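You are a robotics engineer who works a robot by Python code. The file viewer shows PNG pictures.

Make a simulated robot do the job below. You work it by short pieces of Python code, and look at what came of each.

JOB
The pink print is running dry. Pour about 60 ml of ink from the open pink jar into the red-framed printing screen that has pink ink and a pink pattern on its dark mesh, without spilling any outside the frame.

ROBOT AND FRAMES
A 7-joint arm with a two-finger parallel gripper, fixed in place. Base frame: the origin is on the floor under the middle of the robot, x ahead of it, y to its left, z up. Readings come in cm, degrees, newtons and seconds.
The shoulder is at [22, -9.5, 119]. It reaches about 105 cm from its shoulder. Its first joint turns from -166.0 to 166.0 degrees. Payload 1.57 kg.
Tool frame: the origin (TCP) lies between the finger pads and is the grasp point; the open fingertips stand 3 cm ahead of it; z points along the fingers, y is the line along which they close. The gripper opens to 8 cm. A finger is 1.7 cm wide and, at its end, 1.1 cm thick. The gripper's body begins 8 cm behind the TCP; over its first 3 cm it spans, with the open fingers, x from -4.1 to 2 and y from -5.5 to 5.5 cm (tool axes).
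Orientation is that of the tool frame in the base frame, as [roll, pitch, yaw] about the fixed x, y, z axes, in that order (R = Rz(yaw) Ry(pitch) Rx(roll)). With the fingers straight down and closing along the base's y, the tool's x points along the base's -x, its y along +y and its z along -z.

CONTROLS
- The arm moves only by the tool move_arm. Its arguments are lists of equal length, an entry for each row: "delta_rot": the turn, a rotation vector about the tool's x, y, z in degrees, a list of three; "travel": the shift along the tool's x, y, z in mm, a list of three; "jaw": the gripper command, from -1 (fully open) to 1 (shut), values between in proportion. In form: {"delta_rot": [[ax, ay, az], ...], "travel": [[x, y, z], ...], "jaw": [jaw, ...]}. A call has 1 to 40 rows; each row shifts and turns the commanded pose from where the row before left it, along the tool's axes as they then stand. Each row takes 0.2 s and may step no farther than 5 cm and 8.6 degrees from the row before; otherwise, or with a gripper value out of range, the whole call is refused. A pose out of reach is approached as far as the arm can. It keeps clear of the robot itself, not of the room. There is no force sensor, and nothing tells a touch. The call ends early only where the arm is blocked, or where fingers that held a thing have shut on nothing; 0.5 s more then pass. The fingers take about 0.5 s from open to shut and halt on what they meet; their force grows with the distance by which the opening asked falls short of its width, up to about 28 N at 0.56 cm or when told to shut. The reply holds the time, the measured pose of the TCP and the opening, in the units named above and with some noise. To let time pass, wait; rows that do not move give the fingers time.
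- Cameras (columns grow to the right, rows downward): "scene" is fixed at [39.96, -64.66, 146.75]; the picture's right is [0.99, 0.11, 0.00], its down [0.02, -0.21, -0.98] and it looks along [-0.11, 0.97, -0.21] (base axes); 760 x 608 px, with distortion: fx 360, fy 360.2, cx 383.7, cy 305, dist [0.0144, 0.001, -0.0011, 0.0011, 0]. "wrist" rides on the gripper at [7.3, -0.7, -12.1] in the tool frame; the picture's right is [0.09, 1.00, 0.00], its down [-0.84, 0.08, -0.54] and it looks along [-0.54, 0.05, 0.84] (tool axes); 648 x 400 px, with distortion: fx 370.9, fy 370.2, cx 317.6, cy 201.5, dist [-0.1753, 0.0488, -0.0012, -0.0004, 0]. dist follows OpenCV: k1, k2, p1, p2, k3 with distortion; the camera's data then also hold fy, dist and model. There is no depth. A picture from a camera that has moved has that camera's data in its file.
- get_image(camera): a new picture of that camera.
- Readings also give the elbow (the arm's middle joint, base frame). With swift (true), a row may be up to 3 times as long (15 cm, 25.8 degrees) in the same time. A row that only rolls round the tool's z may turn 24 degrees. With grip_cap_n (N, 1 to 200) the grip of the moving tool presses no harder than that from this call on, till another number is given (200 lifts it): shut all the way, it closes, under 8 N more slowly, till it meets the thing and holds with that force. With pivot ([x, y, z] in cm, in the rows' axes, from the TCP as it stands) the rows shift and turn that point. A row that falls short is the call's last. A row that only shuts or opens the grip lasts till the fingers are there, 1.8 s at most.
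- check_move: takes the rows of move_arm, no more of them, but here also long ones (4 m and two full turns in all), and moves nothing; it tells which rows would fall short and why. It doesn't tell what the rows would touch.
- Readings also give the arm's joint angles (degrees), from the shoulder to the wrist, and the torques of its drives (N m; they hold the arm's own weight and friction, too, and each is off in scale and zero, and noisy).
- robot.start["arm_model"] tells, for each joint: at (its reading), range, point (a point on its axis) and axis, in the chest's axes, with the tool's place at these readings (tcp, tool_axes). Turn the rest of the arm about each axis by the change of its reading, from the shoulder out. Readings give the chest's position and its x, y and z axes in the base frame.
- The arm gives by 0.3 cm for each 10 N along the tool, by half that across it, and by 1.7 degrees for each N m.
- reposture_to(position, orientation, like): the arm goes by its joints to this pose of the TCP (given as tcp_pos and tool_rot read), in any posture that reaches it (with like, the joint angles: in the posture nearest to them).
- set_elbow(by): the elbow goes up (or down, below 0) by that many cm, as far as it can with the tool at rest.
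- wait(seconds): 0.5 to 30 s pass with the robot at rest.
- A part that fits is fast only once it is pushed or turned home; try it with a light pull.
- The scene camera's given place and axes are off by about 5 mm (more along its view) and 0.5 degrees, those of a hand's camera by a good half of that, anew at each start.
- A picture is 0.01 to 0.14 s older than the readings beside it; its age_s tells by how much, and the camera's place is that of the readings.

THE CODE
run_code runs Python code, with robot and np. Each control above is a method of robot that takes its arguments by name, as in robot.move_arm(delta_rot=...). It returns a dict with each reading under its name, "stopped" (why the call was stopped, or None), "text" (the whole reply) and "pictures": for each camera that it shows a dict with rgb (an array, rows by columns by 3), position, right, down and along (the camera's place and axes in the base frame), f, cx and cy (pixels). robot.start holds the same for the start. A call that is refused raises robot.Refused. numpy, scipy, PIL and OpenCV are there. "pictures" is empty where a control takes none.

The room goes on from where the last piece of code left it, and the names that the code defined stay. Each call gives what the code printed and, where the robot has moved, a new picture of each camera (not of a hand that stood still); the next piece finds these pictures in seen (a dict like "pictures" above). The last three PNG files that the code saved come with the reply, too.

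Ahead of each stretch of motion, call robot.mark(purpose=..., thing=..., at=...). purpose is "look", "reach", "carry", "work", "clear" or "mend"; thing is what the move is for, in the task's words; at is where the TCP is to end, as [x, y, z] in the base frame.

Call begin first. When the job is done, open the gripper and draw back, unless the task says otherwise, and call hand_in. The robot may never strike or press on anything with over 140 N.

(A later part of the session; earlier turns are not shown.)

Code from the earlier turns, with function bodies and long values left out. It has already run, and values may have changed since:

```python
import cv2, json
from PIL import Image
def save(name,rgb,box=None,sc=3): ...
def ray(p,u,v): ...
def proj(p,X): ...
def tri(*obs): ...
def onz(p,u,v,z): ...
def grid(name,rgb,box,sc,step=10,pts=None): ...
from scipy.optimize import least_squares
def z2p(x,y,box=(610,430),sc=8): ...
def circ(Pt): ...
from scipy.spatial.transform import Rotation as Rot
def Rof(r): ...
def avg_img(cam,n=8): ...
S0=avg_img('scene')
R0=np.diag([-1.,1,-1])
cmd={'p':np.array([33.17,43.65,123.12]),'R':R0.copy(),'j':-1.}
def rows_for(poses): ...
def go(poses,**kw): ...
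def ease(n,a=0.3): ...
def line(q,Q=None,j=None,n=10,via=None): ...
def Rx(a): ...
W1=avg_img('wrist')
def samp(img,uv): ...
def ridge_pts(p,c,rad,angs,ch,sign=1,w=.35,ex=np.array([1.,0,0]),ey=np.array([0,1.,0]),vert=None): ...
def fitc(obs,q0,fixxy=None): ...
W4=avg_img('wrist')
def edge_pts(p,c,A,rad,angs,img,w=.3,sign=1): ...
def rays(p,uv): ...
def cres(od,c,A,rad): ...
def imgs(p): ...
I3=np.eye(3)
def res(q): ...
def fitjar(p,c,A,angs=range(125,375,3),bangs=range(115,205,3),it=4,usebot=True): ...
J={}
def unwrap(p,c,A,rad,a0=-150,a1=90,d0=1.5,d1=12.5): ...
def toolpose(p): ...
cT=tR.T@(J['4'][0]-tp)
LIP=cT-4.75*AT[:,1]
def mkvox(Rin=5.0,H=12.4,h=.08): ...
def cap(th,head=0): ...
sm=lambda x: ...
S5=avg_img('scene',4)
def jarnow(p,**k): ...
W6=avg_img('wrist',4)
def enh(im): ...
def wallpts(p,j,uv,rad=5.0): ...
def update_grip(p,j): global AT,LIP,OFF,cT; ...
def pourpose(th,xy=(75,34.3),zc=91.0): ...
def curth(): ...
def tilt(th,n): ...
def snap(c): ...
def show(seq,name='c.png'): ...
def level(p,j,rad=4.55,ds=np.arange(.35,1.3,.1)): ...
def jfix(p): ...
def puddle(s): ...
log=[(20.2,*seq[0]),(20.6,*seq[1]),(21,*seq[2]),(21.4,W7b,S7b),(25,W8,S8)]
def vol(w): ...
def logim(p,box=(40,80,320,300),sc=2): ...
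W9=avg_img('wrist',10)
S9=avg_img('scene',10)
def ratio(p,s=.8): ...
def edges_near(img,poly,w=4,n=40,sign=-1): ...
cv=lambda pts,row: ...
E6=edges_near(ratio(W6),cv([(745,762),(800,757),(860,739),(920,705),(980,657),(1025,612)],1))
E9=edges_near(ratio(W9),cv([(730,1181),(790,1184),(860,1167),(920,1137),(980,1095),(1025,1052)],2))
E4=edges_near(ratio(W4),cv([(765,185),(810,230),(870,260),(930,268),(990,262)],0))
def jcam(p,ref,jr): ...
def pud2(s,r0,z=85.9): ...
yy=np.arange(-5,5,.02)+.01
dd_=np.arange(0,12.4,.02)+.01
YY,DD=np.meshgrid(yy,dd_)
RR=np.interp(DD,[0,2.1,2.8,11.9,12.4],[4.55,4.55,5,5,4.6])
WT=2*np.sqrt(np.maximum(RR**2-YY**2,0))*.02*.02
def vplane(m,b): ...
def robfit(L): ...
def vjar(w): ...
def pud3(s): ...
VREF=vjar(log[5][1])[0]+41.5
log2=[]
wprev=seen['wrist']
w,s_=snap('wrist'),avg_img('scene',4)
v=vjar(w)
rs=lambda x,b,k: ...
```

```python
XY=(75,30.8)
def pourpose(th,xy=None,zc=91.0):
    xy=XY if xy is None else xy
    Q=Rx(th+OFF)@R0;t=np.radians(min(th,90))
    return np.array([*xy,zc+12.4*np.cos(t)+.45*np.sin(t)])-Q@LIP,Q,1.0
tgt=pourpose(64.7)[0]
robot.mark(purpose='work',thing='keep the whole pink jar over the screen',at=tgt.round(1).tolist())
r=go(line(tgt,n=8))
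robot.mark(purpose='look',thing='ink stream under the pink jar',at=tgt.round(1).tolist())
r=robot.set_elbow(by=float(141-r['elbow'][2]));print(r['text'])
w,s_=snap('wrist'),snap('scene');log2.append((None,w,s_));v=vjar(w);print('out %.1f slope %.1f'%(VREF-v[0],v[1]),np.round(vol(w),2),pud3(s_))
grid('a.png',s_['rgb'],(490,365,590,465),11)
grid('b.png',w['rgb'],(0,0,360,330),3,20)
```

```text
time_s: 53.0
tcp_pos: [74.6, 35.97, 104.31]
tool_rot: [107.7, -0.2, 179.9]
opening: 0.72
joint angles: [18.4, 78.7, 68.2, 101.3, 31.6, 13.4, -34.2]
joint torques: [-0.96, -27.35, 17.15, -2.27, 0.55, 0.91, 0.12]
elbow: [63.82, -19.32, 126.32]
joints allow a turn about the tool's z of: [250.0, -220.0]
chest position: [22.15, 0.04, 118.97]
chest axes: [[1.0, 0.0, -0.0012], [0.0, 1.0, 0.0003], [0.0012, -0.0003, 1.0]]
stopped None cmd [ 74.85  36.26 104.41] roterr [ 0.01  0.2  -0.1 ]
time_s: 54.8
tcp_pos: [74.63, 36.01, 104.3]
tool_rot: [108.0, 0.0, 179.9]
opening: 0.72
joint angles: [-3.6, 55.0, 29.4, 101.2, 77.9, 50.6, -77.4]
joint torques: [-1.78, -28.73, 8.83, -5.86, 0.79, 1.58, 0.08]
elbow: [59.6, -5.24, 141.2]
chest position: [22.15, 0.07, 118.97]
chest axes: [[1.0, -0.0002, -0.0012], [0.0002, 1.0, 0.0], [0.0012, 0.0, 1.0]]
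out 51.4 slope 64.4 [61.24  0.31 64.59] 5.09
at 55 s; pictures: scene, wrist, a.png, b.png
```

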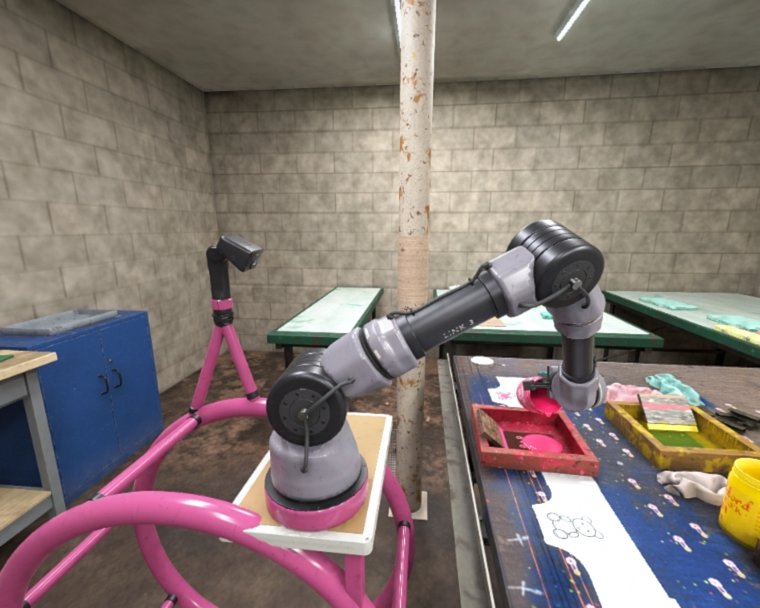

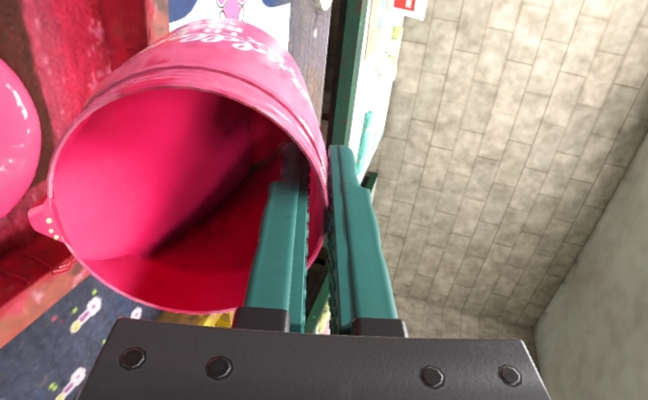

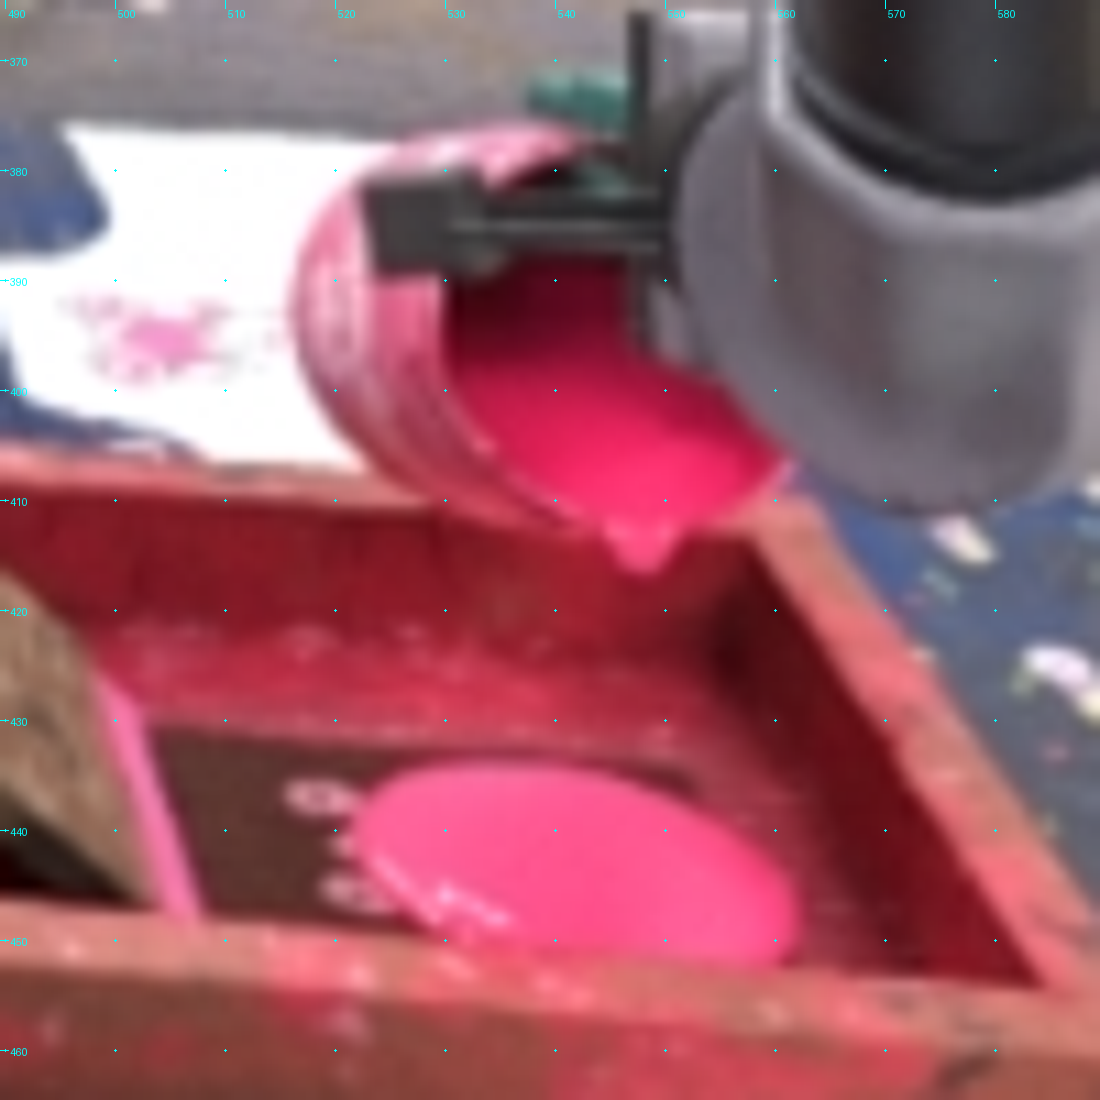

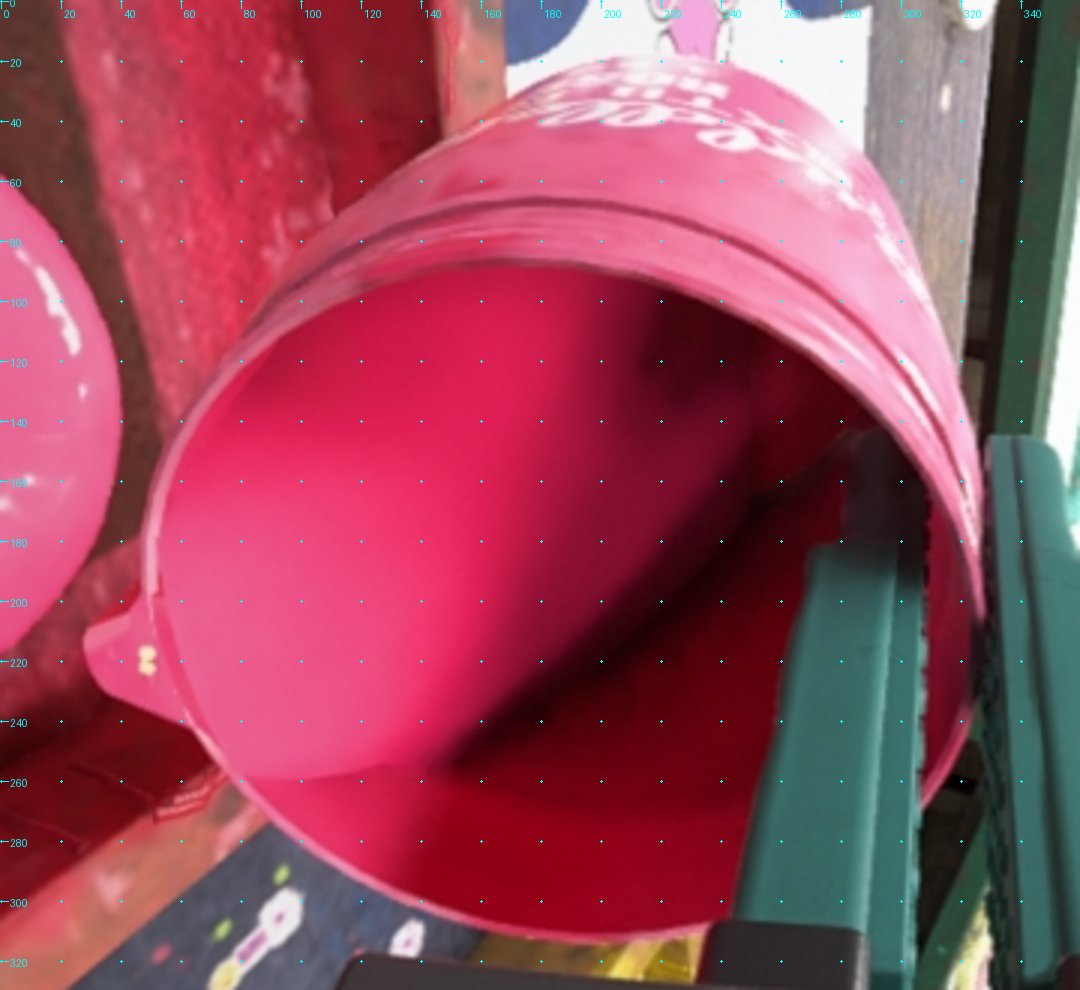

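```python
robot.mark(purpose='work',thing='pour the rest of the 60 ml into the red-framed screen',at=pourpose(66)[0].round(1).tolist())
r=go(tilt(66.0,3))
log3=[];vs=[]
for i in range(7):
    w,s_=snap('wrist'),snap('scene');log3.append((w,s_));v=vjar(w);vs.append(VREF-v[0]);print('out %.1f slope %.1f'%(VREF-v[0],v[1]),np.round(vol(w),2),pud3(s_))
    if i>0 and min(vs[-2:])>=61: break
    t=robot.wait(seconds=.5)['time_s']
if min(vs[-2:])>=61:
    robot.mark(purpose='work',thing='tilt the pink jar back to end the pour',at=pourpose(48)[0].round(1).tolist())
    r=go(tilt(48,7))
show(log3[:4],'b.png');show(log3[-4:],'c.png')
```

```text
time_s: 56.1
tcp_pos: [74.76, 35.96, 104.32]
tool_rot: [106.4, -0.1, -179.9]
opening: 0.72
joint angles: [-2.8, 55.9, 30.2, 101.3, 78.0, 51.6, -79.0]
joint torques: [-1.55, -29.03, 9.25, -6.51, 0.67, 1.79, 0.11]
elbow: [59.84, -5.9, 140.6]
joints allow a turn about the tool's z of: [250.0, -220.0]
chest position: [22.15, 0.08, 118.97]
chest axes: [[1.0, 0.0, -0.0012], [0.0, 1.0, 0.0], [0.0012, 0.0, 1.0]]
stopped None cmd [ 74.85  36.09 104.28] roterr [0.01 0.1  0.1 ]
out 55.9 slope 65.5 [70.08  0.43 66.03] 4.91
out 59.0 slope 65.6 [72.73  0.41 66.03] 4.89
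out 60.5 slope 65.5 [75.31  0.38 66.03] 4.91
out 61.3 slope 65.4 [76.96  0.37 66.03] 4.91
out 63.1 slope 65.5 [77.85  0.36 66.03] 4.91
time_s: 61.4
tcp_pos: [74.73, 38.35, 105.58]
tool_rot: [124.1, -0.1, -180.0]
opening: 0.72
joint angles: [-14.5, 47.2, 20.4, 97.8, 67.8, 40.4, -52.0]
joint torques: [-0.32, -30.39, 5.74, -8.25, 0.88, 0.99, 0.05]
elbow: [55.25, 0.38, 145.69]
joints allow a turn about the tool's z of: [230.0, -230.0]
chest position: [22.14, 0.09, 118.98]
chest axes: [[1.0, -0.0001, -0.0012], [0.0001, 1.0, -0.0001], [0.0012, 0.0001, 1.0]]
stopped None cmd [ 74.85  38.25 105.44] roterr [ 0.31  0.1  -0.  ]
at 61 s; pictures: scene, wrist, b.png, c.png
```

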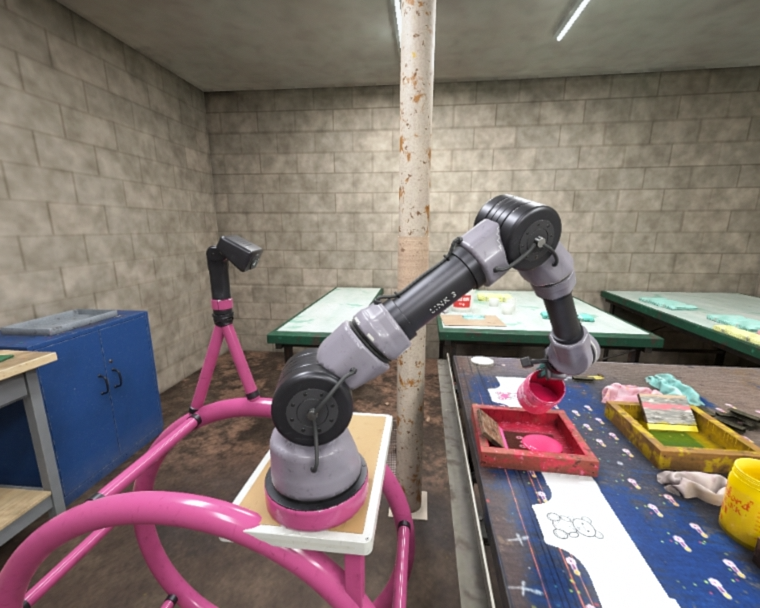

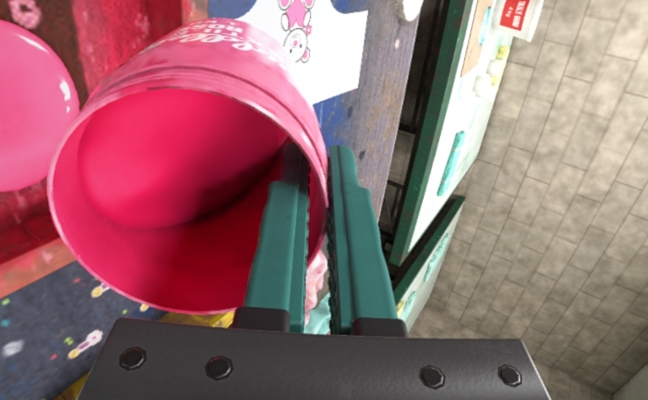

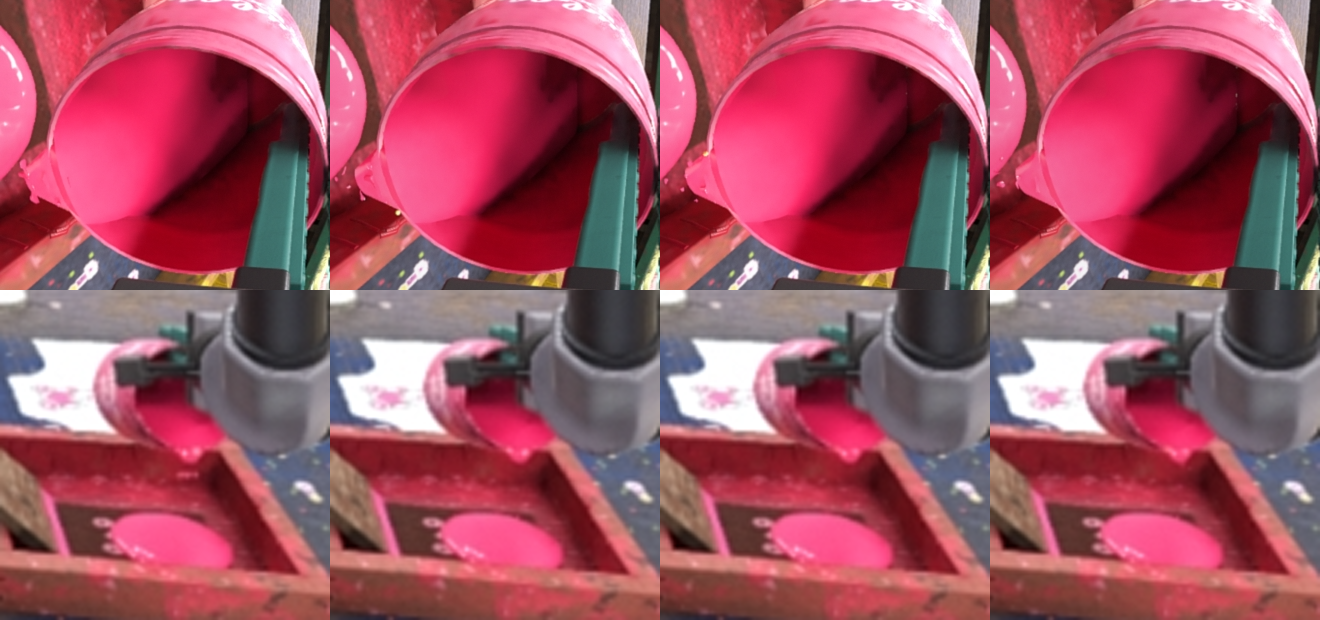

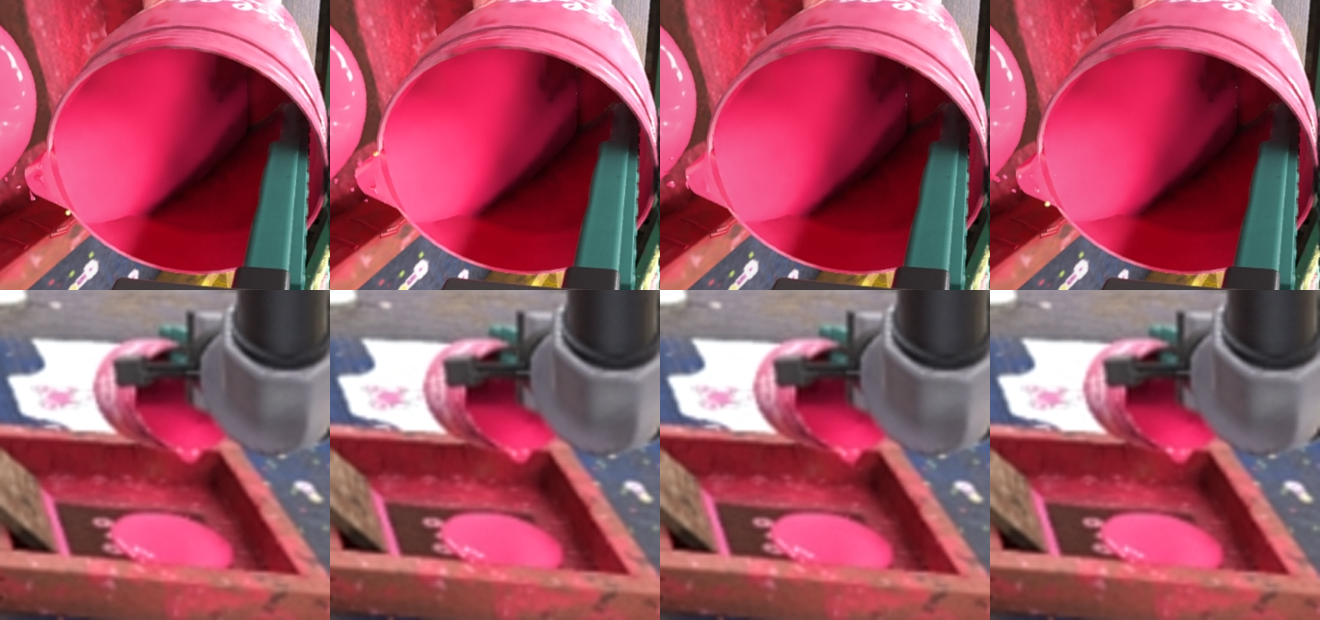

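```python
W10,S10=avg_img('wrist',10),avg_img('scene',10)
J['10']=jarnow(W10,usebot=False)
E10=edges_near(ratio(W10),[(u,v-2.5) for u,v in cv([(770,1185),(810,1182),(860,1167),(920,1137),(980,1095)],2)],4)
q=robfit(wallpts(W10,J['10'],E10));print(90-np.degrees(np.arctan(q[0])),-q[1]/q[0],vplane(*q),'out',382.5-vplane(*q))
grid('a.png',W10['rgb'],(0,0,360,330),3,20,E10)
Image.fromarray(np.vstack([rs(x,(465,380,615,490),6) for x in (S9,S10)])).save('b.png')
for p,pts in ((W9,[z2p(*a,(0,0),3) for a in [(2,195),(50,245),(85,310),(100,380),(92,460),(62,530),(2,584)]]),):
    print(circ(np.array([onz(p,*a,85.6) for a in pts])))
```

```text
rim c [ 74.99  33.82 103.29] rotvec [48.52  0.07 -0.26] res 0.007 in tool [-0.18 -4.27 -2.28] [-0.11  0.37  0.05] lip [74.97 30.68 99.73]
49.34097298721463 8.361480338637474 320.4199677690068 out 62.0800322309932
(array([75.44, 33.24,  5.14]), np.float64(0.08730314497737535))
at 61 s; pictures: a.png, b.png
```

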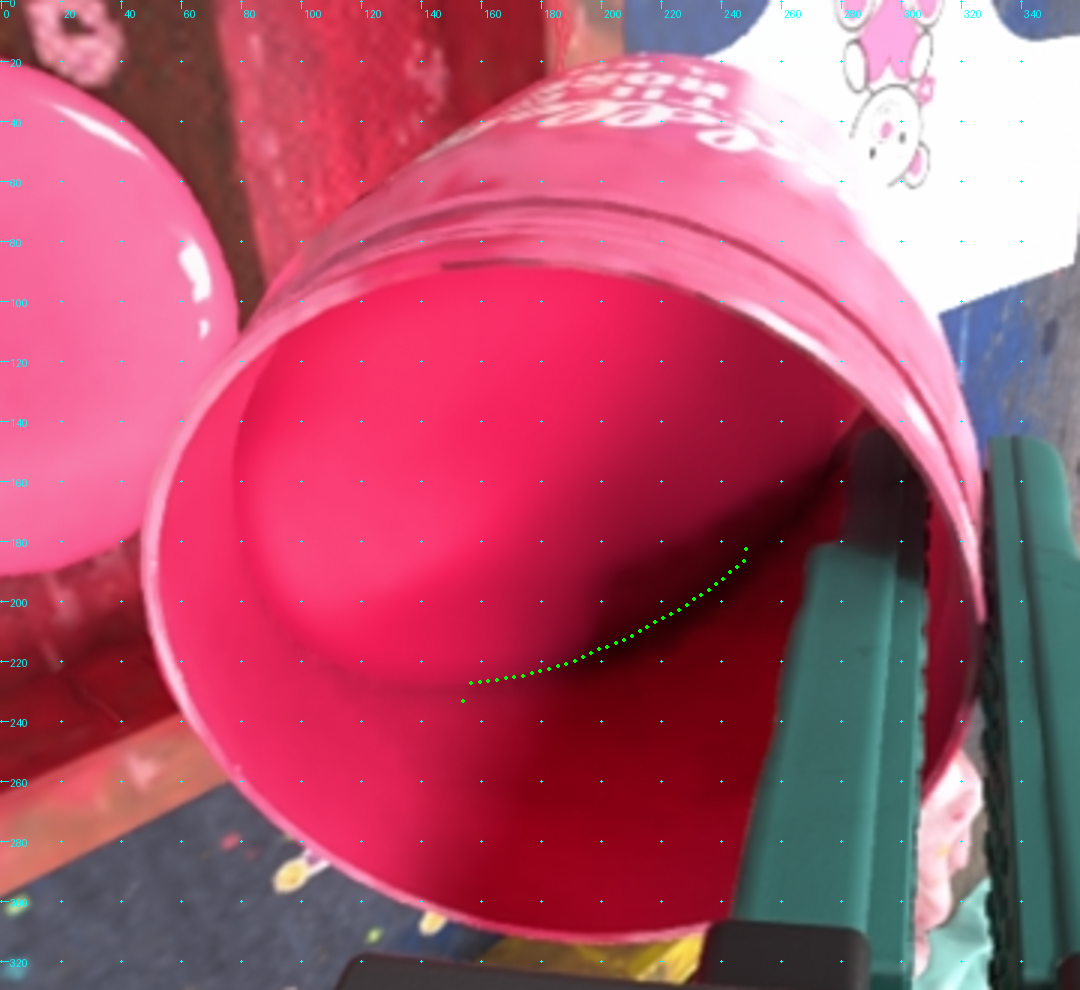

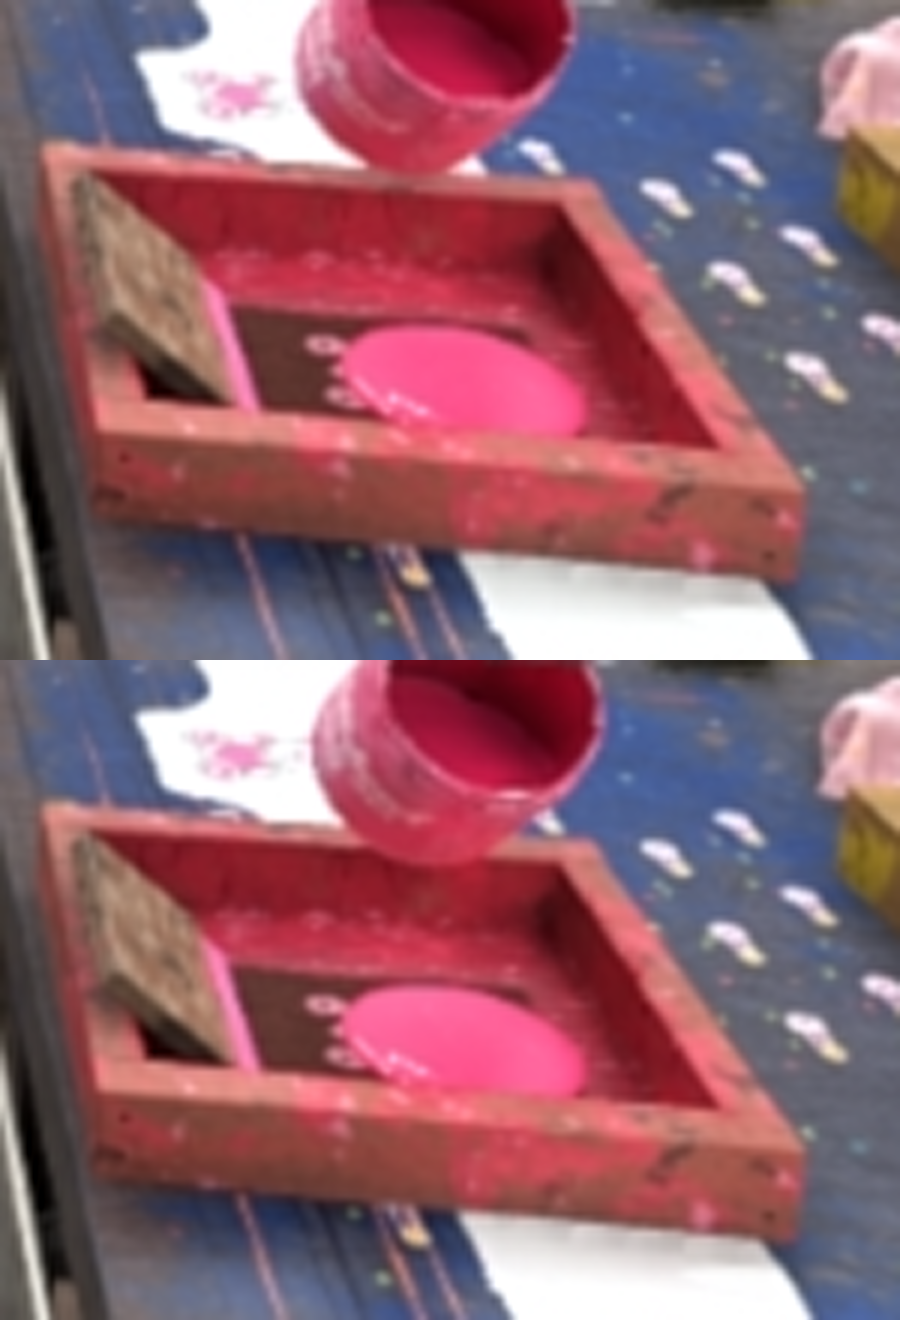

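```python
N=18;back=[]
for i in range(1,N+1):
    th=48+(-1-48)*sm(i/14);s=sm((i-5)/(N-5))
    back.append(pourpose(th,np.array(XY)+np.array([2.5*s*s,-18.5*s]),91+(94.5-91)*sm(i/9)))
rw=rows_for(back);print(np.linalg.norm(rw['travel'],axis=1).max(),np.linalg.norm(rw['delta_rot'],axis=1).max(),back[-1][0]);print(robot.check_move(**rw)['text'])
robot.mark(purpose='carry',thing='open pink jar',at=back[-1][0].round(1).tolist())
r=go(back)
W11,S11=avg_img('wrist',8),avg_img('scene',8)
J['11']=jarnow(W11,usebot=False)
save('a.png',W11['rgb'],None,2)
Image.fromarray(np.vstack([rs(x,(465,380,615,490),6) for x in (S0,S11)])).save('b.png')
```

```text
22.625939077218057 5.214285714285715 [ 77.35  21.57 105.08]
every row is in reach
time_s: 65.6
tcp_pos: [77.28, 21.56, 105.13]
tool_rot: [173.4, -0.1, 180.0]
opening: 0.72
joint angles: [-40.4, 40.5, -19.1, 92.6, 9.9, 56.4, -5.9]
joint torques: [-2.44, -29.12, -2.31, -9.32, 0.1, -0.07, 0.14]
elbow: [46.37, 10.04, 149.58]
joints allow a turn about the tool's z of: [260.0, -210.0]
chest position: [22.14, 0.1, 118.98]
chest axes: [[1.0, -0.0001, -0.0012], [0.0001, 1.0, -0.0002], [0.0012, 0.0002, 1.0]]
stopped None cmd [ 77.35  21.57 105.08] roterr [ 0.01  0.1  -0.  ]
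rim c [ 77.43  17.01 106.8 ] rotvec [-0.07  0.14 -0.18] res 0.003 in tool [-0.21 -4.34 -2.25] [-0.7   0.37  0.04] lip [ 77.41  12.26 106.81]
at 66 s; pictures: scene, wrist, a.png, b.png
```

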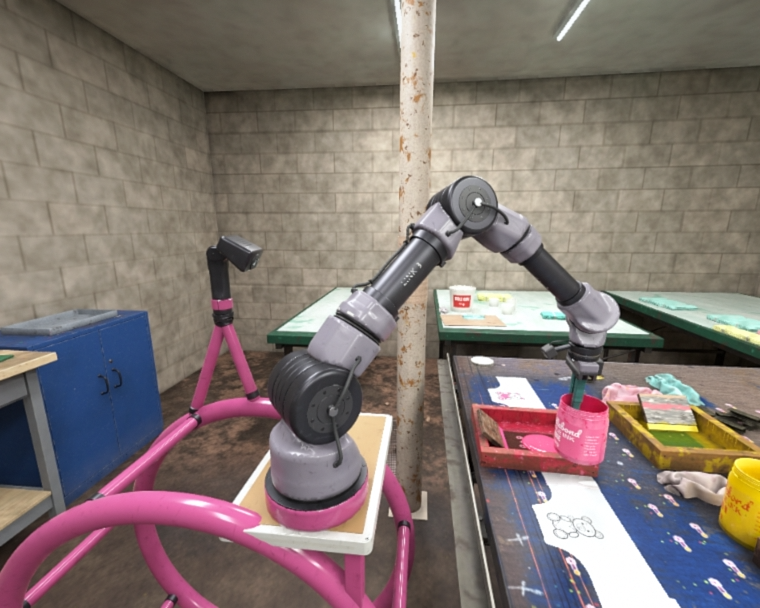

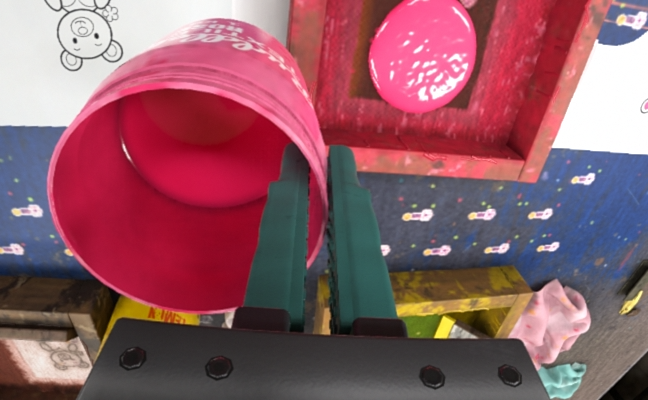

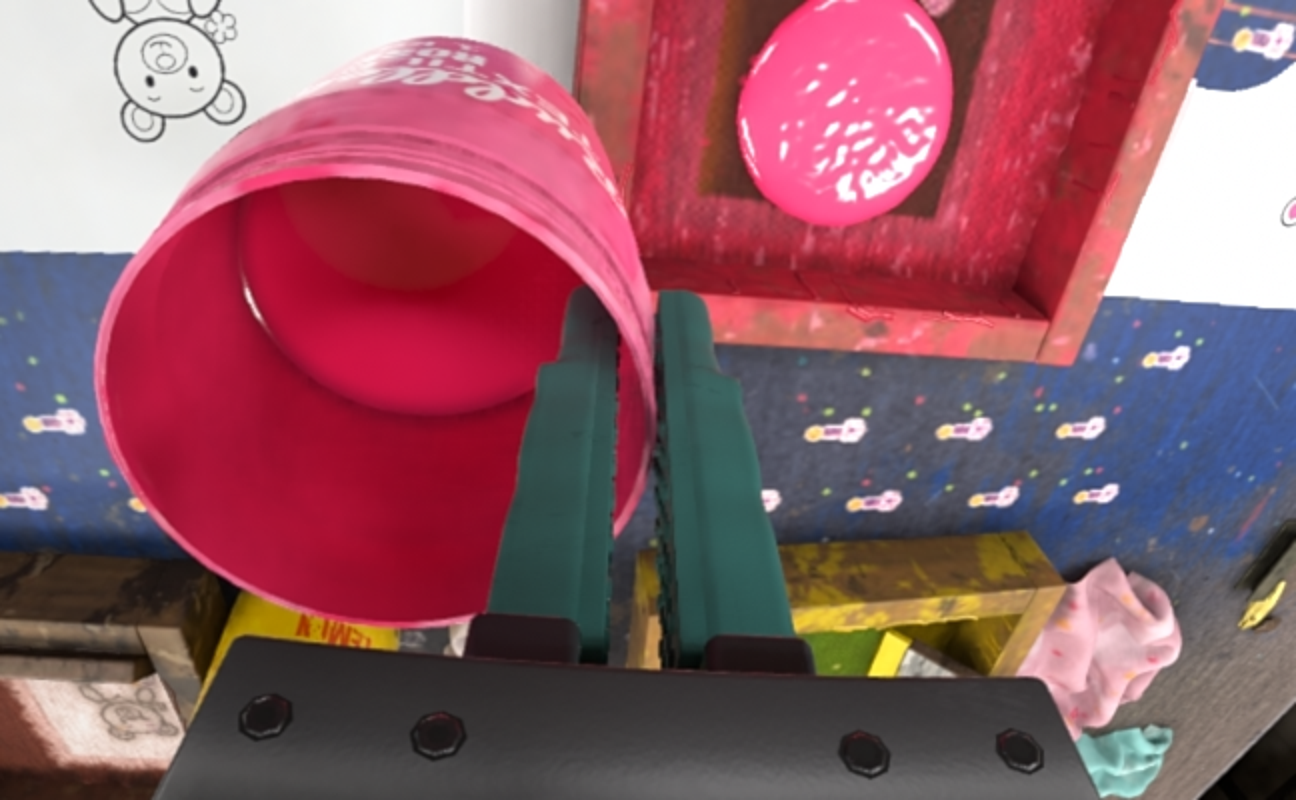

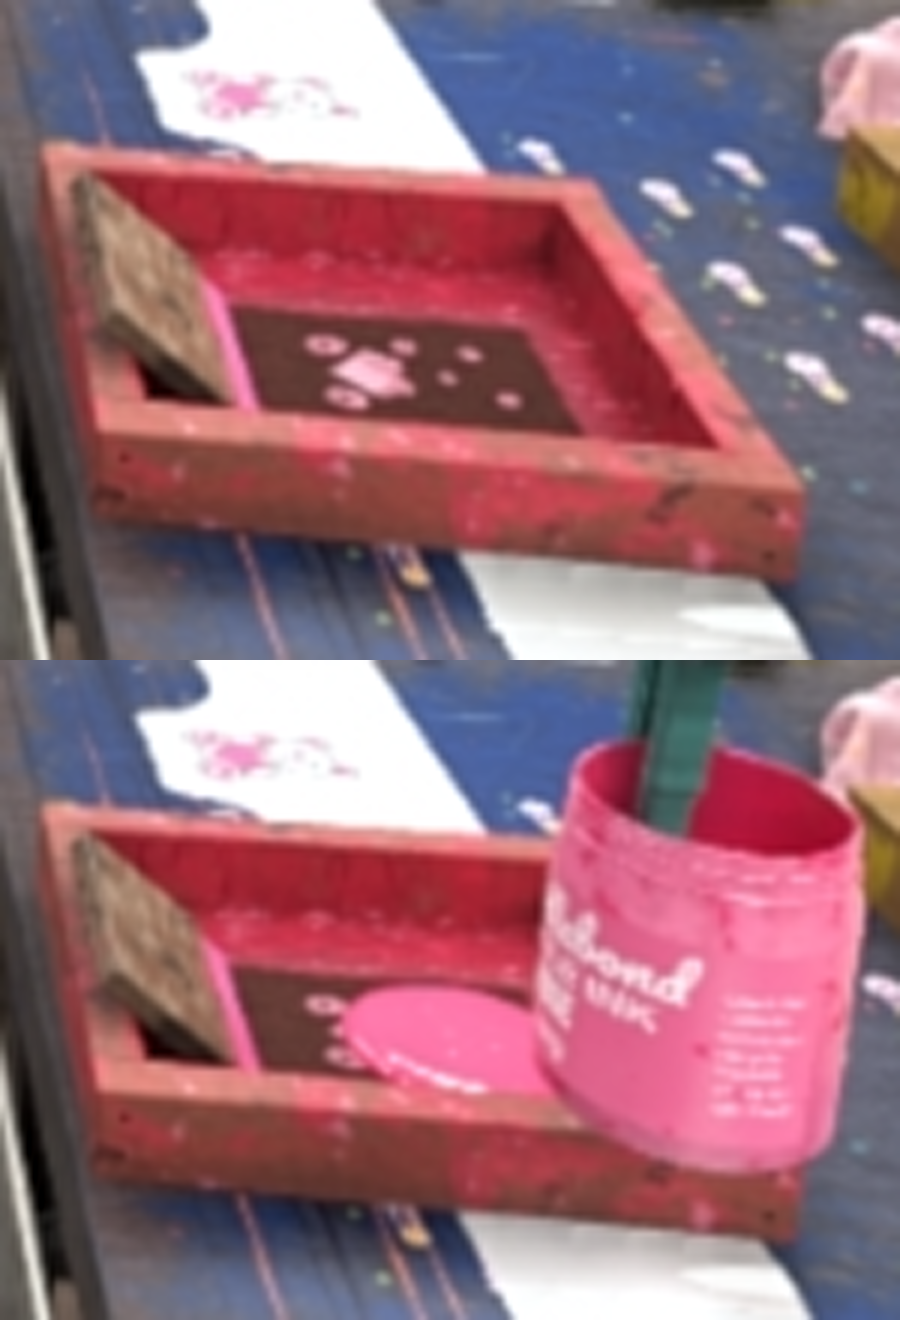

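```python
E11=edges_near(ratio(W11),[(143,172),(165,194),(192,205),(222,207.5),(252,202)],4)
for nm,p,j,E in (('4',W4,J['4'],E4),('11',W11,J['11'],E11)):
    L=wallpts(p,j,E);print(nm,np.median(L[:,2]),L[::4,2])
Image.fromarray(np.vstack([unwrap(p,*J[n][:2],5.0,d0=5,d1=10.5) for n,p in (('4',W4),('11',W11))])).save('b.png')
grid('a.png',W11['rgb'],(330,0,520,140),6,20)
print(circ(np.array([onz(W11,x/2-.25,y/2-.25,85.6) for x,y in [(739,120),(750,70),(790,12),(920,8),(948,50),(952,110),(925,175),(880,215),(830,227),(780,205),(748,165)]])))
update_grip(W11,J['11']);print(OFF,cT,toolpose(W11)[0]-cmd['p'])
```

```text
4 -7.445250729451839 [-7.44 -7.44 -7.43 -7.44 -7.42 -7.47 -7.45 -7.46 -7.44]
11 -8.099237880516984 [-7.82 -7.85 -7.91 -7.95 -8.03 -8.12 -8.18 -8.26 -8.34 -8.42]
(array([75.1 , 33.12,  5.05]), np.float64(0.201330230899603))
6.892197187638445 [-0.21 -4.34 -2.25] [-0.15  0.02  0.01]
at 66 s; pictures: b.png, a.png
```

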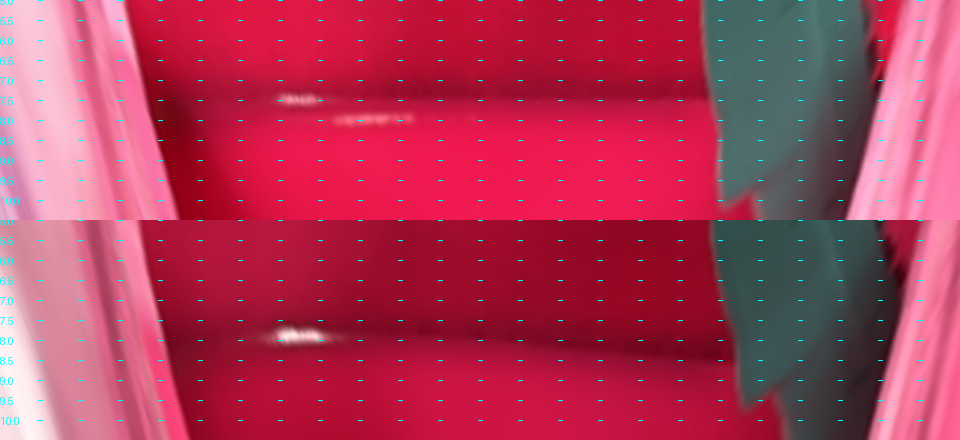

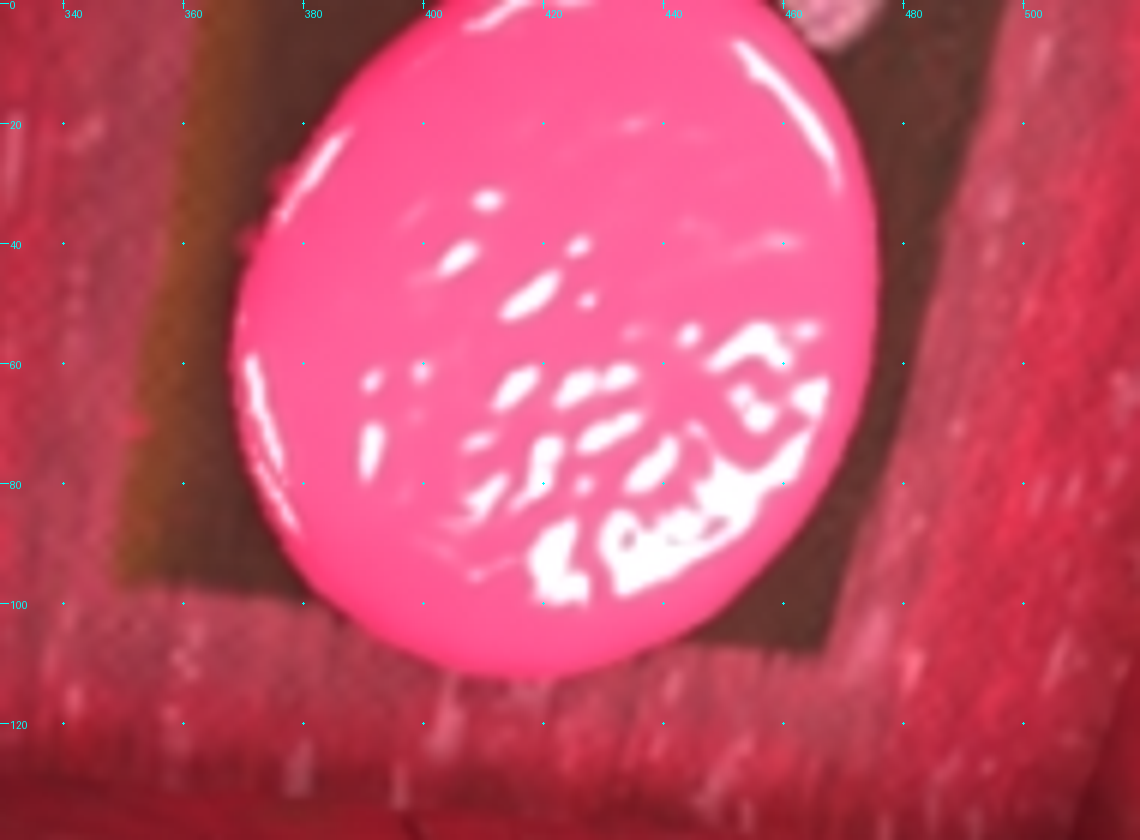

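```python
D=np.array([92.15,14.6,95.8])
p0=cmd['p'].copy();c1=np.array([88,16.5,105.5]);c2=np.array([92.15,14.6,107.]);p3=D+[0,0,2.]
ss=np.linspace(0,1,200)[:,None];path=(1-ss)**3*p0+3*ss*(1-ss)**2*c1+3*ss**2*(1-ss)*c2+ss**3*p3;path=np.r_[path,[D]]
al=np.r_[0,np.cumsum(np.linalg.norm(np.diff(path,axis=0),axis=1))]
tt=np.arange(1,18)/17;mj=10*tt**3-15*tt**4+6*tt**5
ps=[(np.array([np.interp(x*al[-1],al,path[:,k]) for k in range(3)]),cmd['R'],1.) for x in mj]
robot.mark(purpose='carry',thing='open pink jar',at=D.tolist())
r=go(ps)
W12,S12=avg_img('wrist',4),avg_img('scene',4);J['12']=jarnow(W12)
Image.fromarray(np.hstack([rs(x,(610,420,730,550),5) for x in (S0,S12)])).save('a.png')
```

```text
time_s: 69.3
tcp_pos: [92.1, 14.72, 95.83]
tool_rot: [173.3, -0.1, -179.9]
opening: 0.72
joint angles: [-25.7, 60.6, -16.9, 66.1, 8.4, 64.7, -15.4]
joint torques: [-0.72, -31.51, -2.72, -9.27, -0.05, -0.24, -0.08]
elbow: [58.47, 6.83, 136.87]
joints allow a turn about the tool's z of: [220.0, -190.0]
chest position: [22.13, 0.08, 118.98]
chest axes: [[1.0, 0.0, -0.0011], [0.0, 1.0, 0.0], [0.0011, 0.0, 1.0]]
stopped None cmd [92.15 14.6  95.8 ] roterr [0.11 0.1  0.1 ]
rim c [92.28 10.   97.6 ] rotvec [-0.13 -0.08 -0.14] res 0.005 in tool [-0.23 -4.36 -2.21] [ 0.09 -0.21 -0.03] lip [92.27  5.25 97.61]
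at 69 s; pictures: scene, wrist, a.png
```

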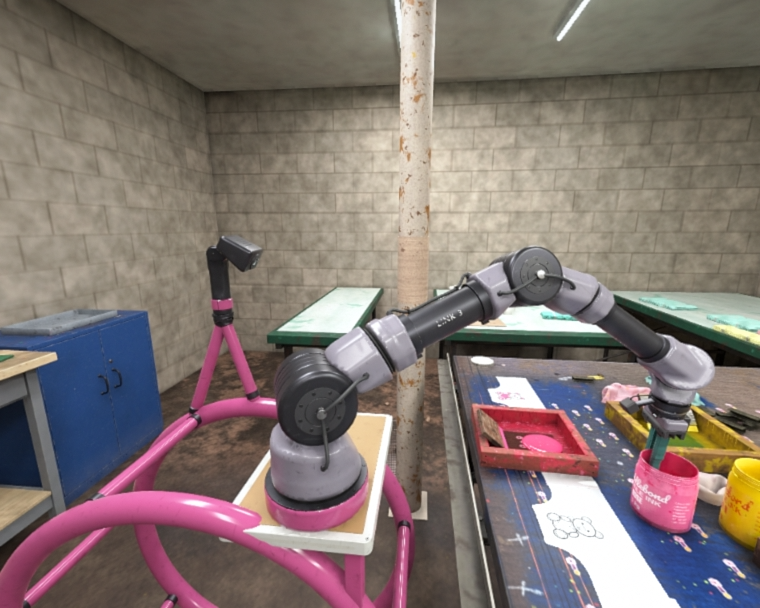

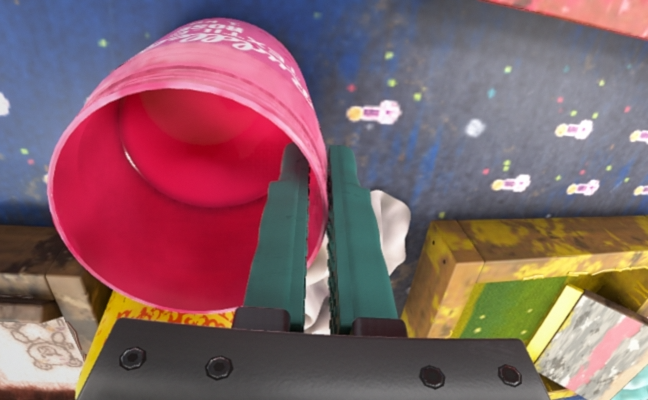

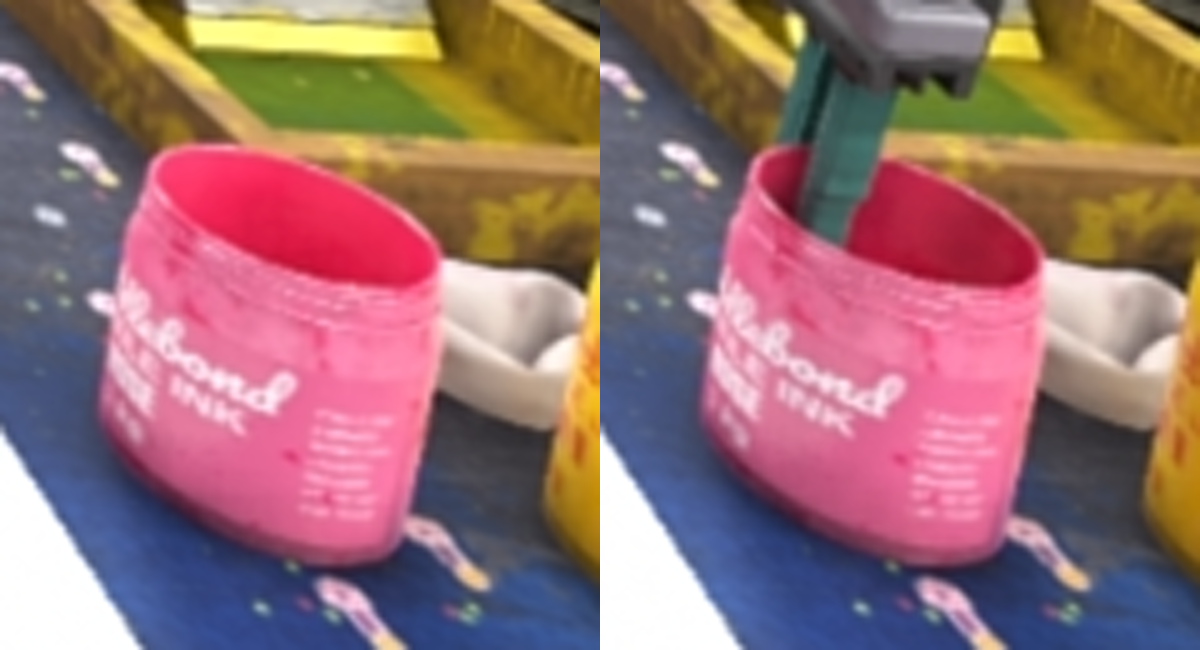

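```python
END=np.array([87,17,115.])
robot.mark(purpose='clear',thing='open pink jar',at=END.tolist())
Rc=cmd['R'];ps=[(D,Rc,0.05)]
c1=D+[0,.8,9];c2=D+[0,1.3,14];w_=Rot.from_matrix(Rc.T@R0).as_rotvec()
for s_ in ease(10):
    p=(1-s_)**3*D+3*s_*(1-s_)**2*c1+3*s_**2*(1-s_)*c2+s_**3*END;k=float(sm((p[2]-102)/11))
    ps.append((p,Rc@Rot.from_rotvec(w_*k).as_matrix(),max(-1.,0.05-1.05*k)))
r=go(ps)
W13,S13=avg_img('wrist',6),avg_img('scene',6)
Image.fromarray(np.vstack([rs(x,(460,380,760,560),4) for x in (S0,S13)])).save('a.png')
j=fitjar(W13,np.array([92.25,10,97.8]),I3,range(130,375,3));print(j[0],Rot.from_matrix(j[1]).as_rotvec(degrees=True),j[2])
Image.fromarray(np.vstack([unwrap(W1,*J['1'][:2],5.0,d0=5,d1=10.5),unwrap(W13,*j[:2],5.0,d0=5,d1=10.5)])).save('b.png')
```

```text
time_s: 72.3
tcp_pos: [86.88, 16.9, 114.99]
tool_rot: [179.8, 0.3, 179.8]
opening: 8.0
joint angles: [-35.3, 44.8, -24.3, 68.8, -5.6, 82.7, -12.6]
joint torques: [-1.01, -29.39, -2.77, -8.74, 0.05, 0.06, 0.03]
elbow: [50.0, 8.17, 147.15]
joints allow a turn about the tool's z of: [260.0, -180.0]
chest position: [22.13, 0.09, 118.98]
chest axes: [[1.0, 0.0, -0.0011], [0.0, 1.0, -0.0001], [0.0011, 0.0001, 1.0]]
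stopped None cmd [ 87.  17. 115.] roterr [ 0.2 -0.3 -0.2]
[92.24  9.89 97.74] [-0.02  0.18  0.  ] 0.011740351395162385
at 72 s; pictures: scene, wrist, a.png, b.png
```

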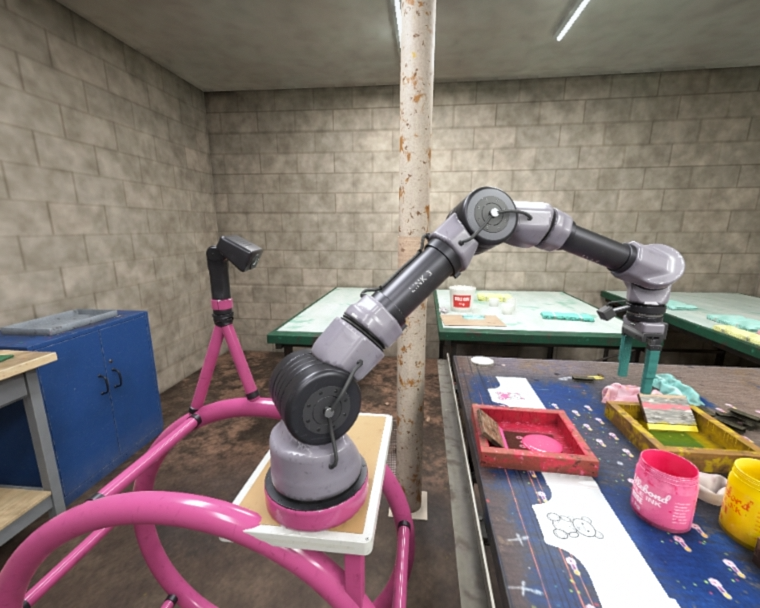

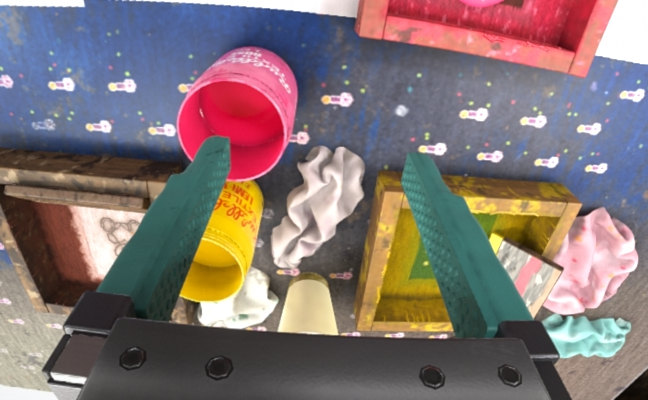

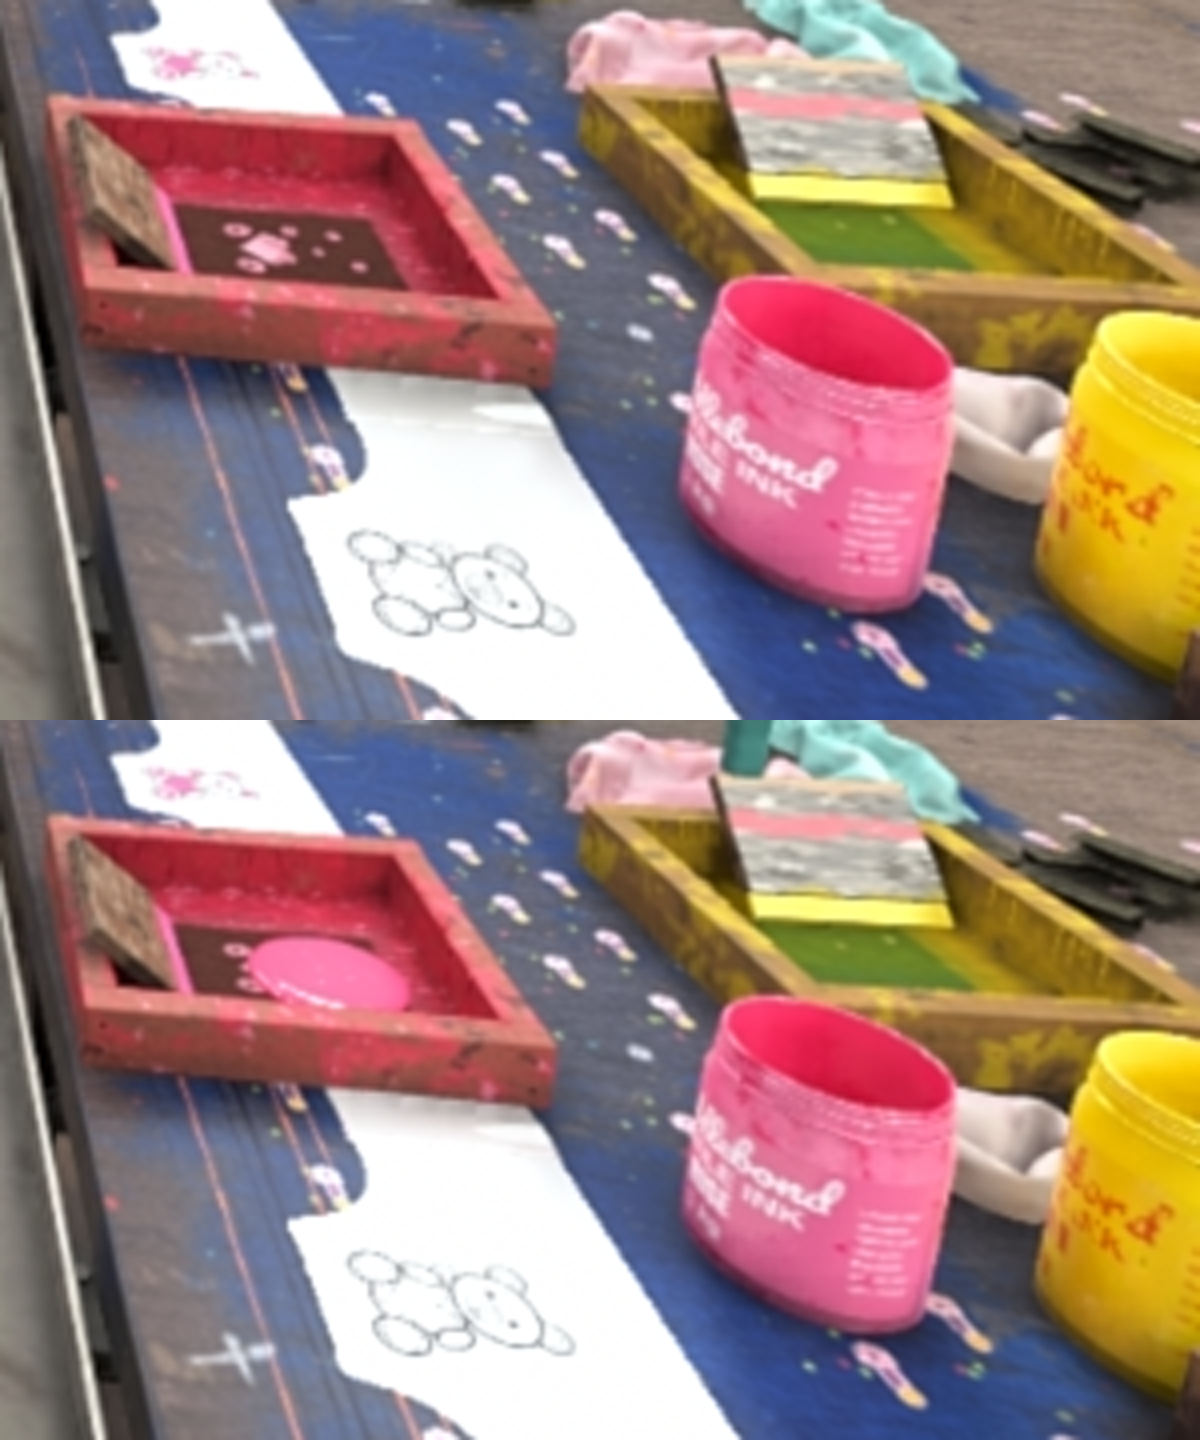

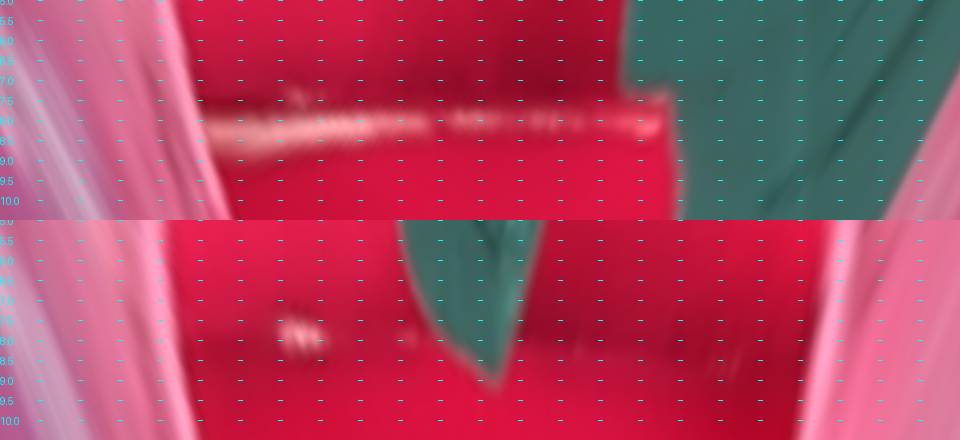

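Request:
hand_in()

```text
Handed in.
```

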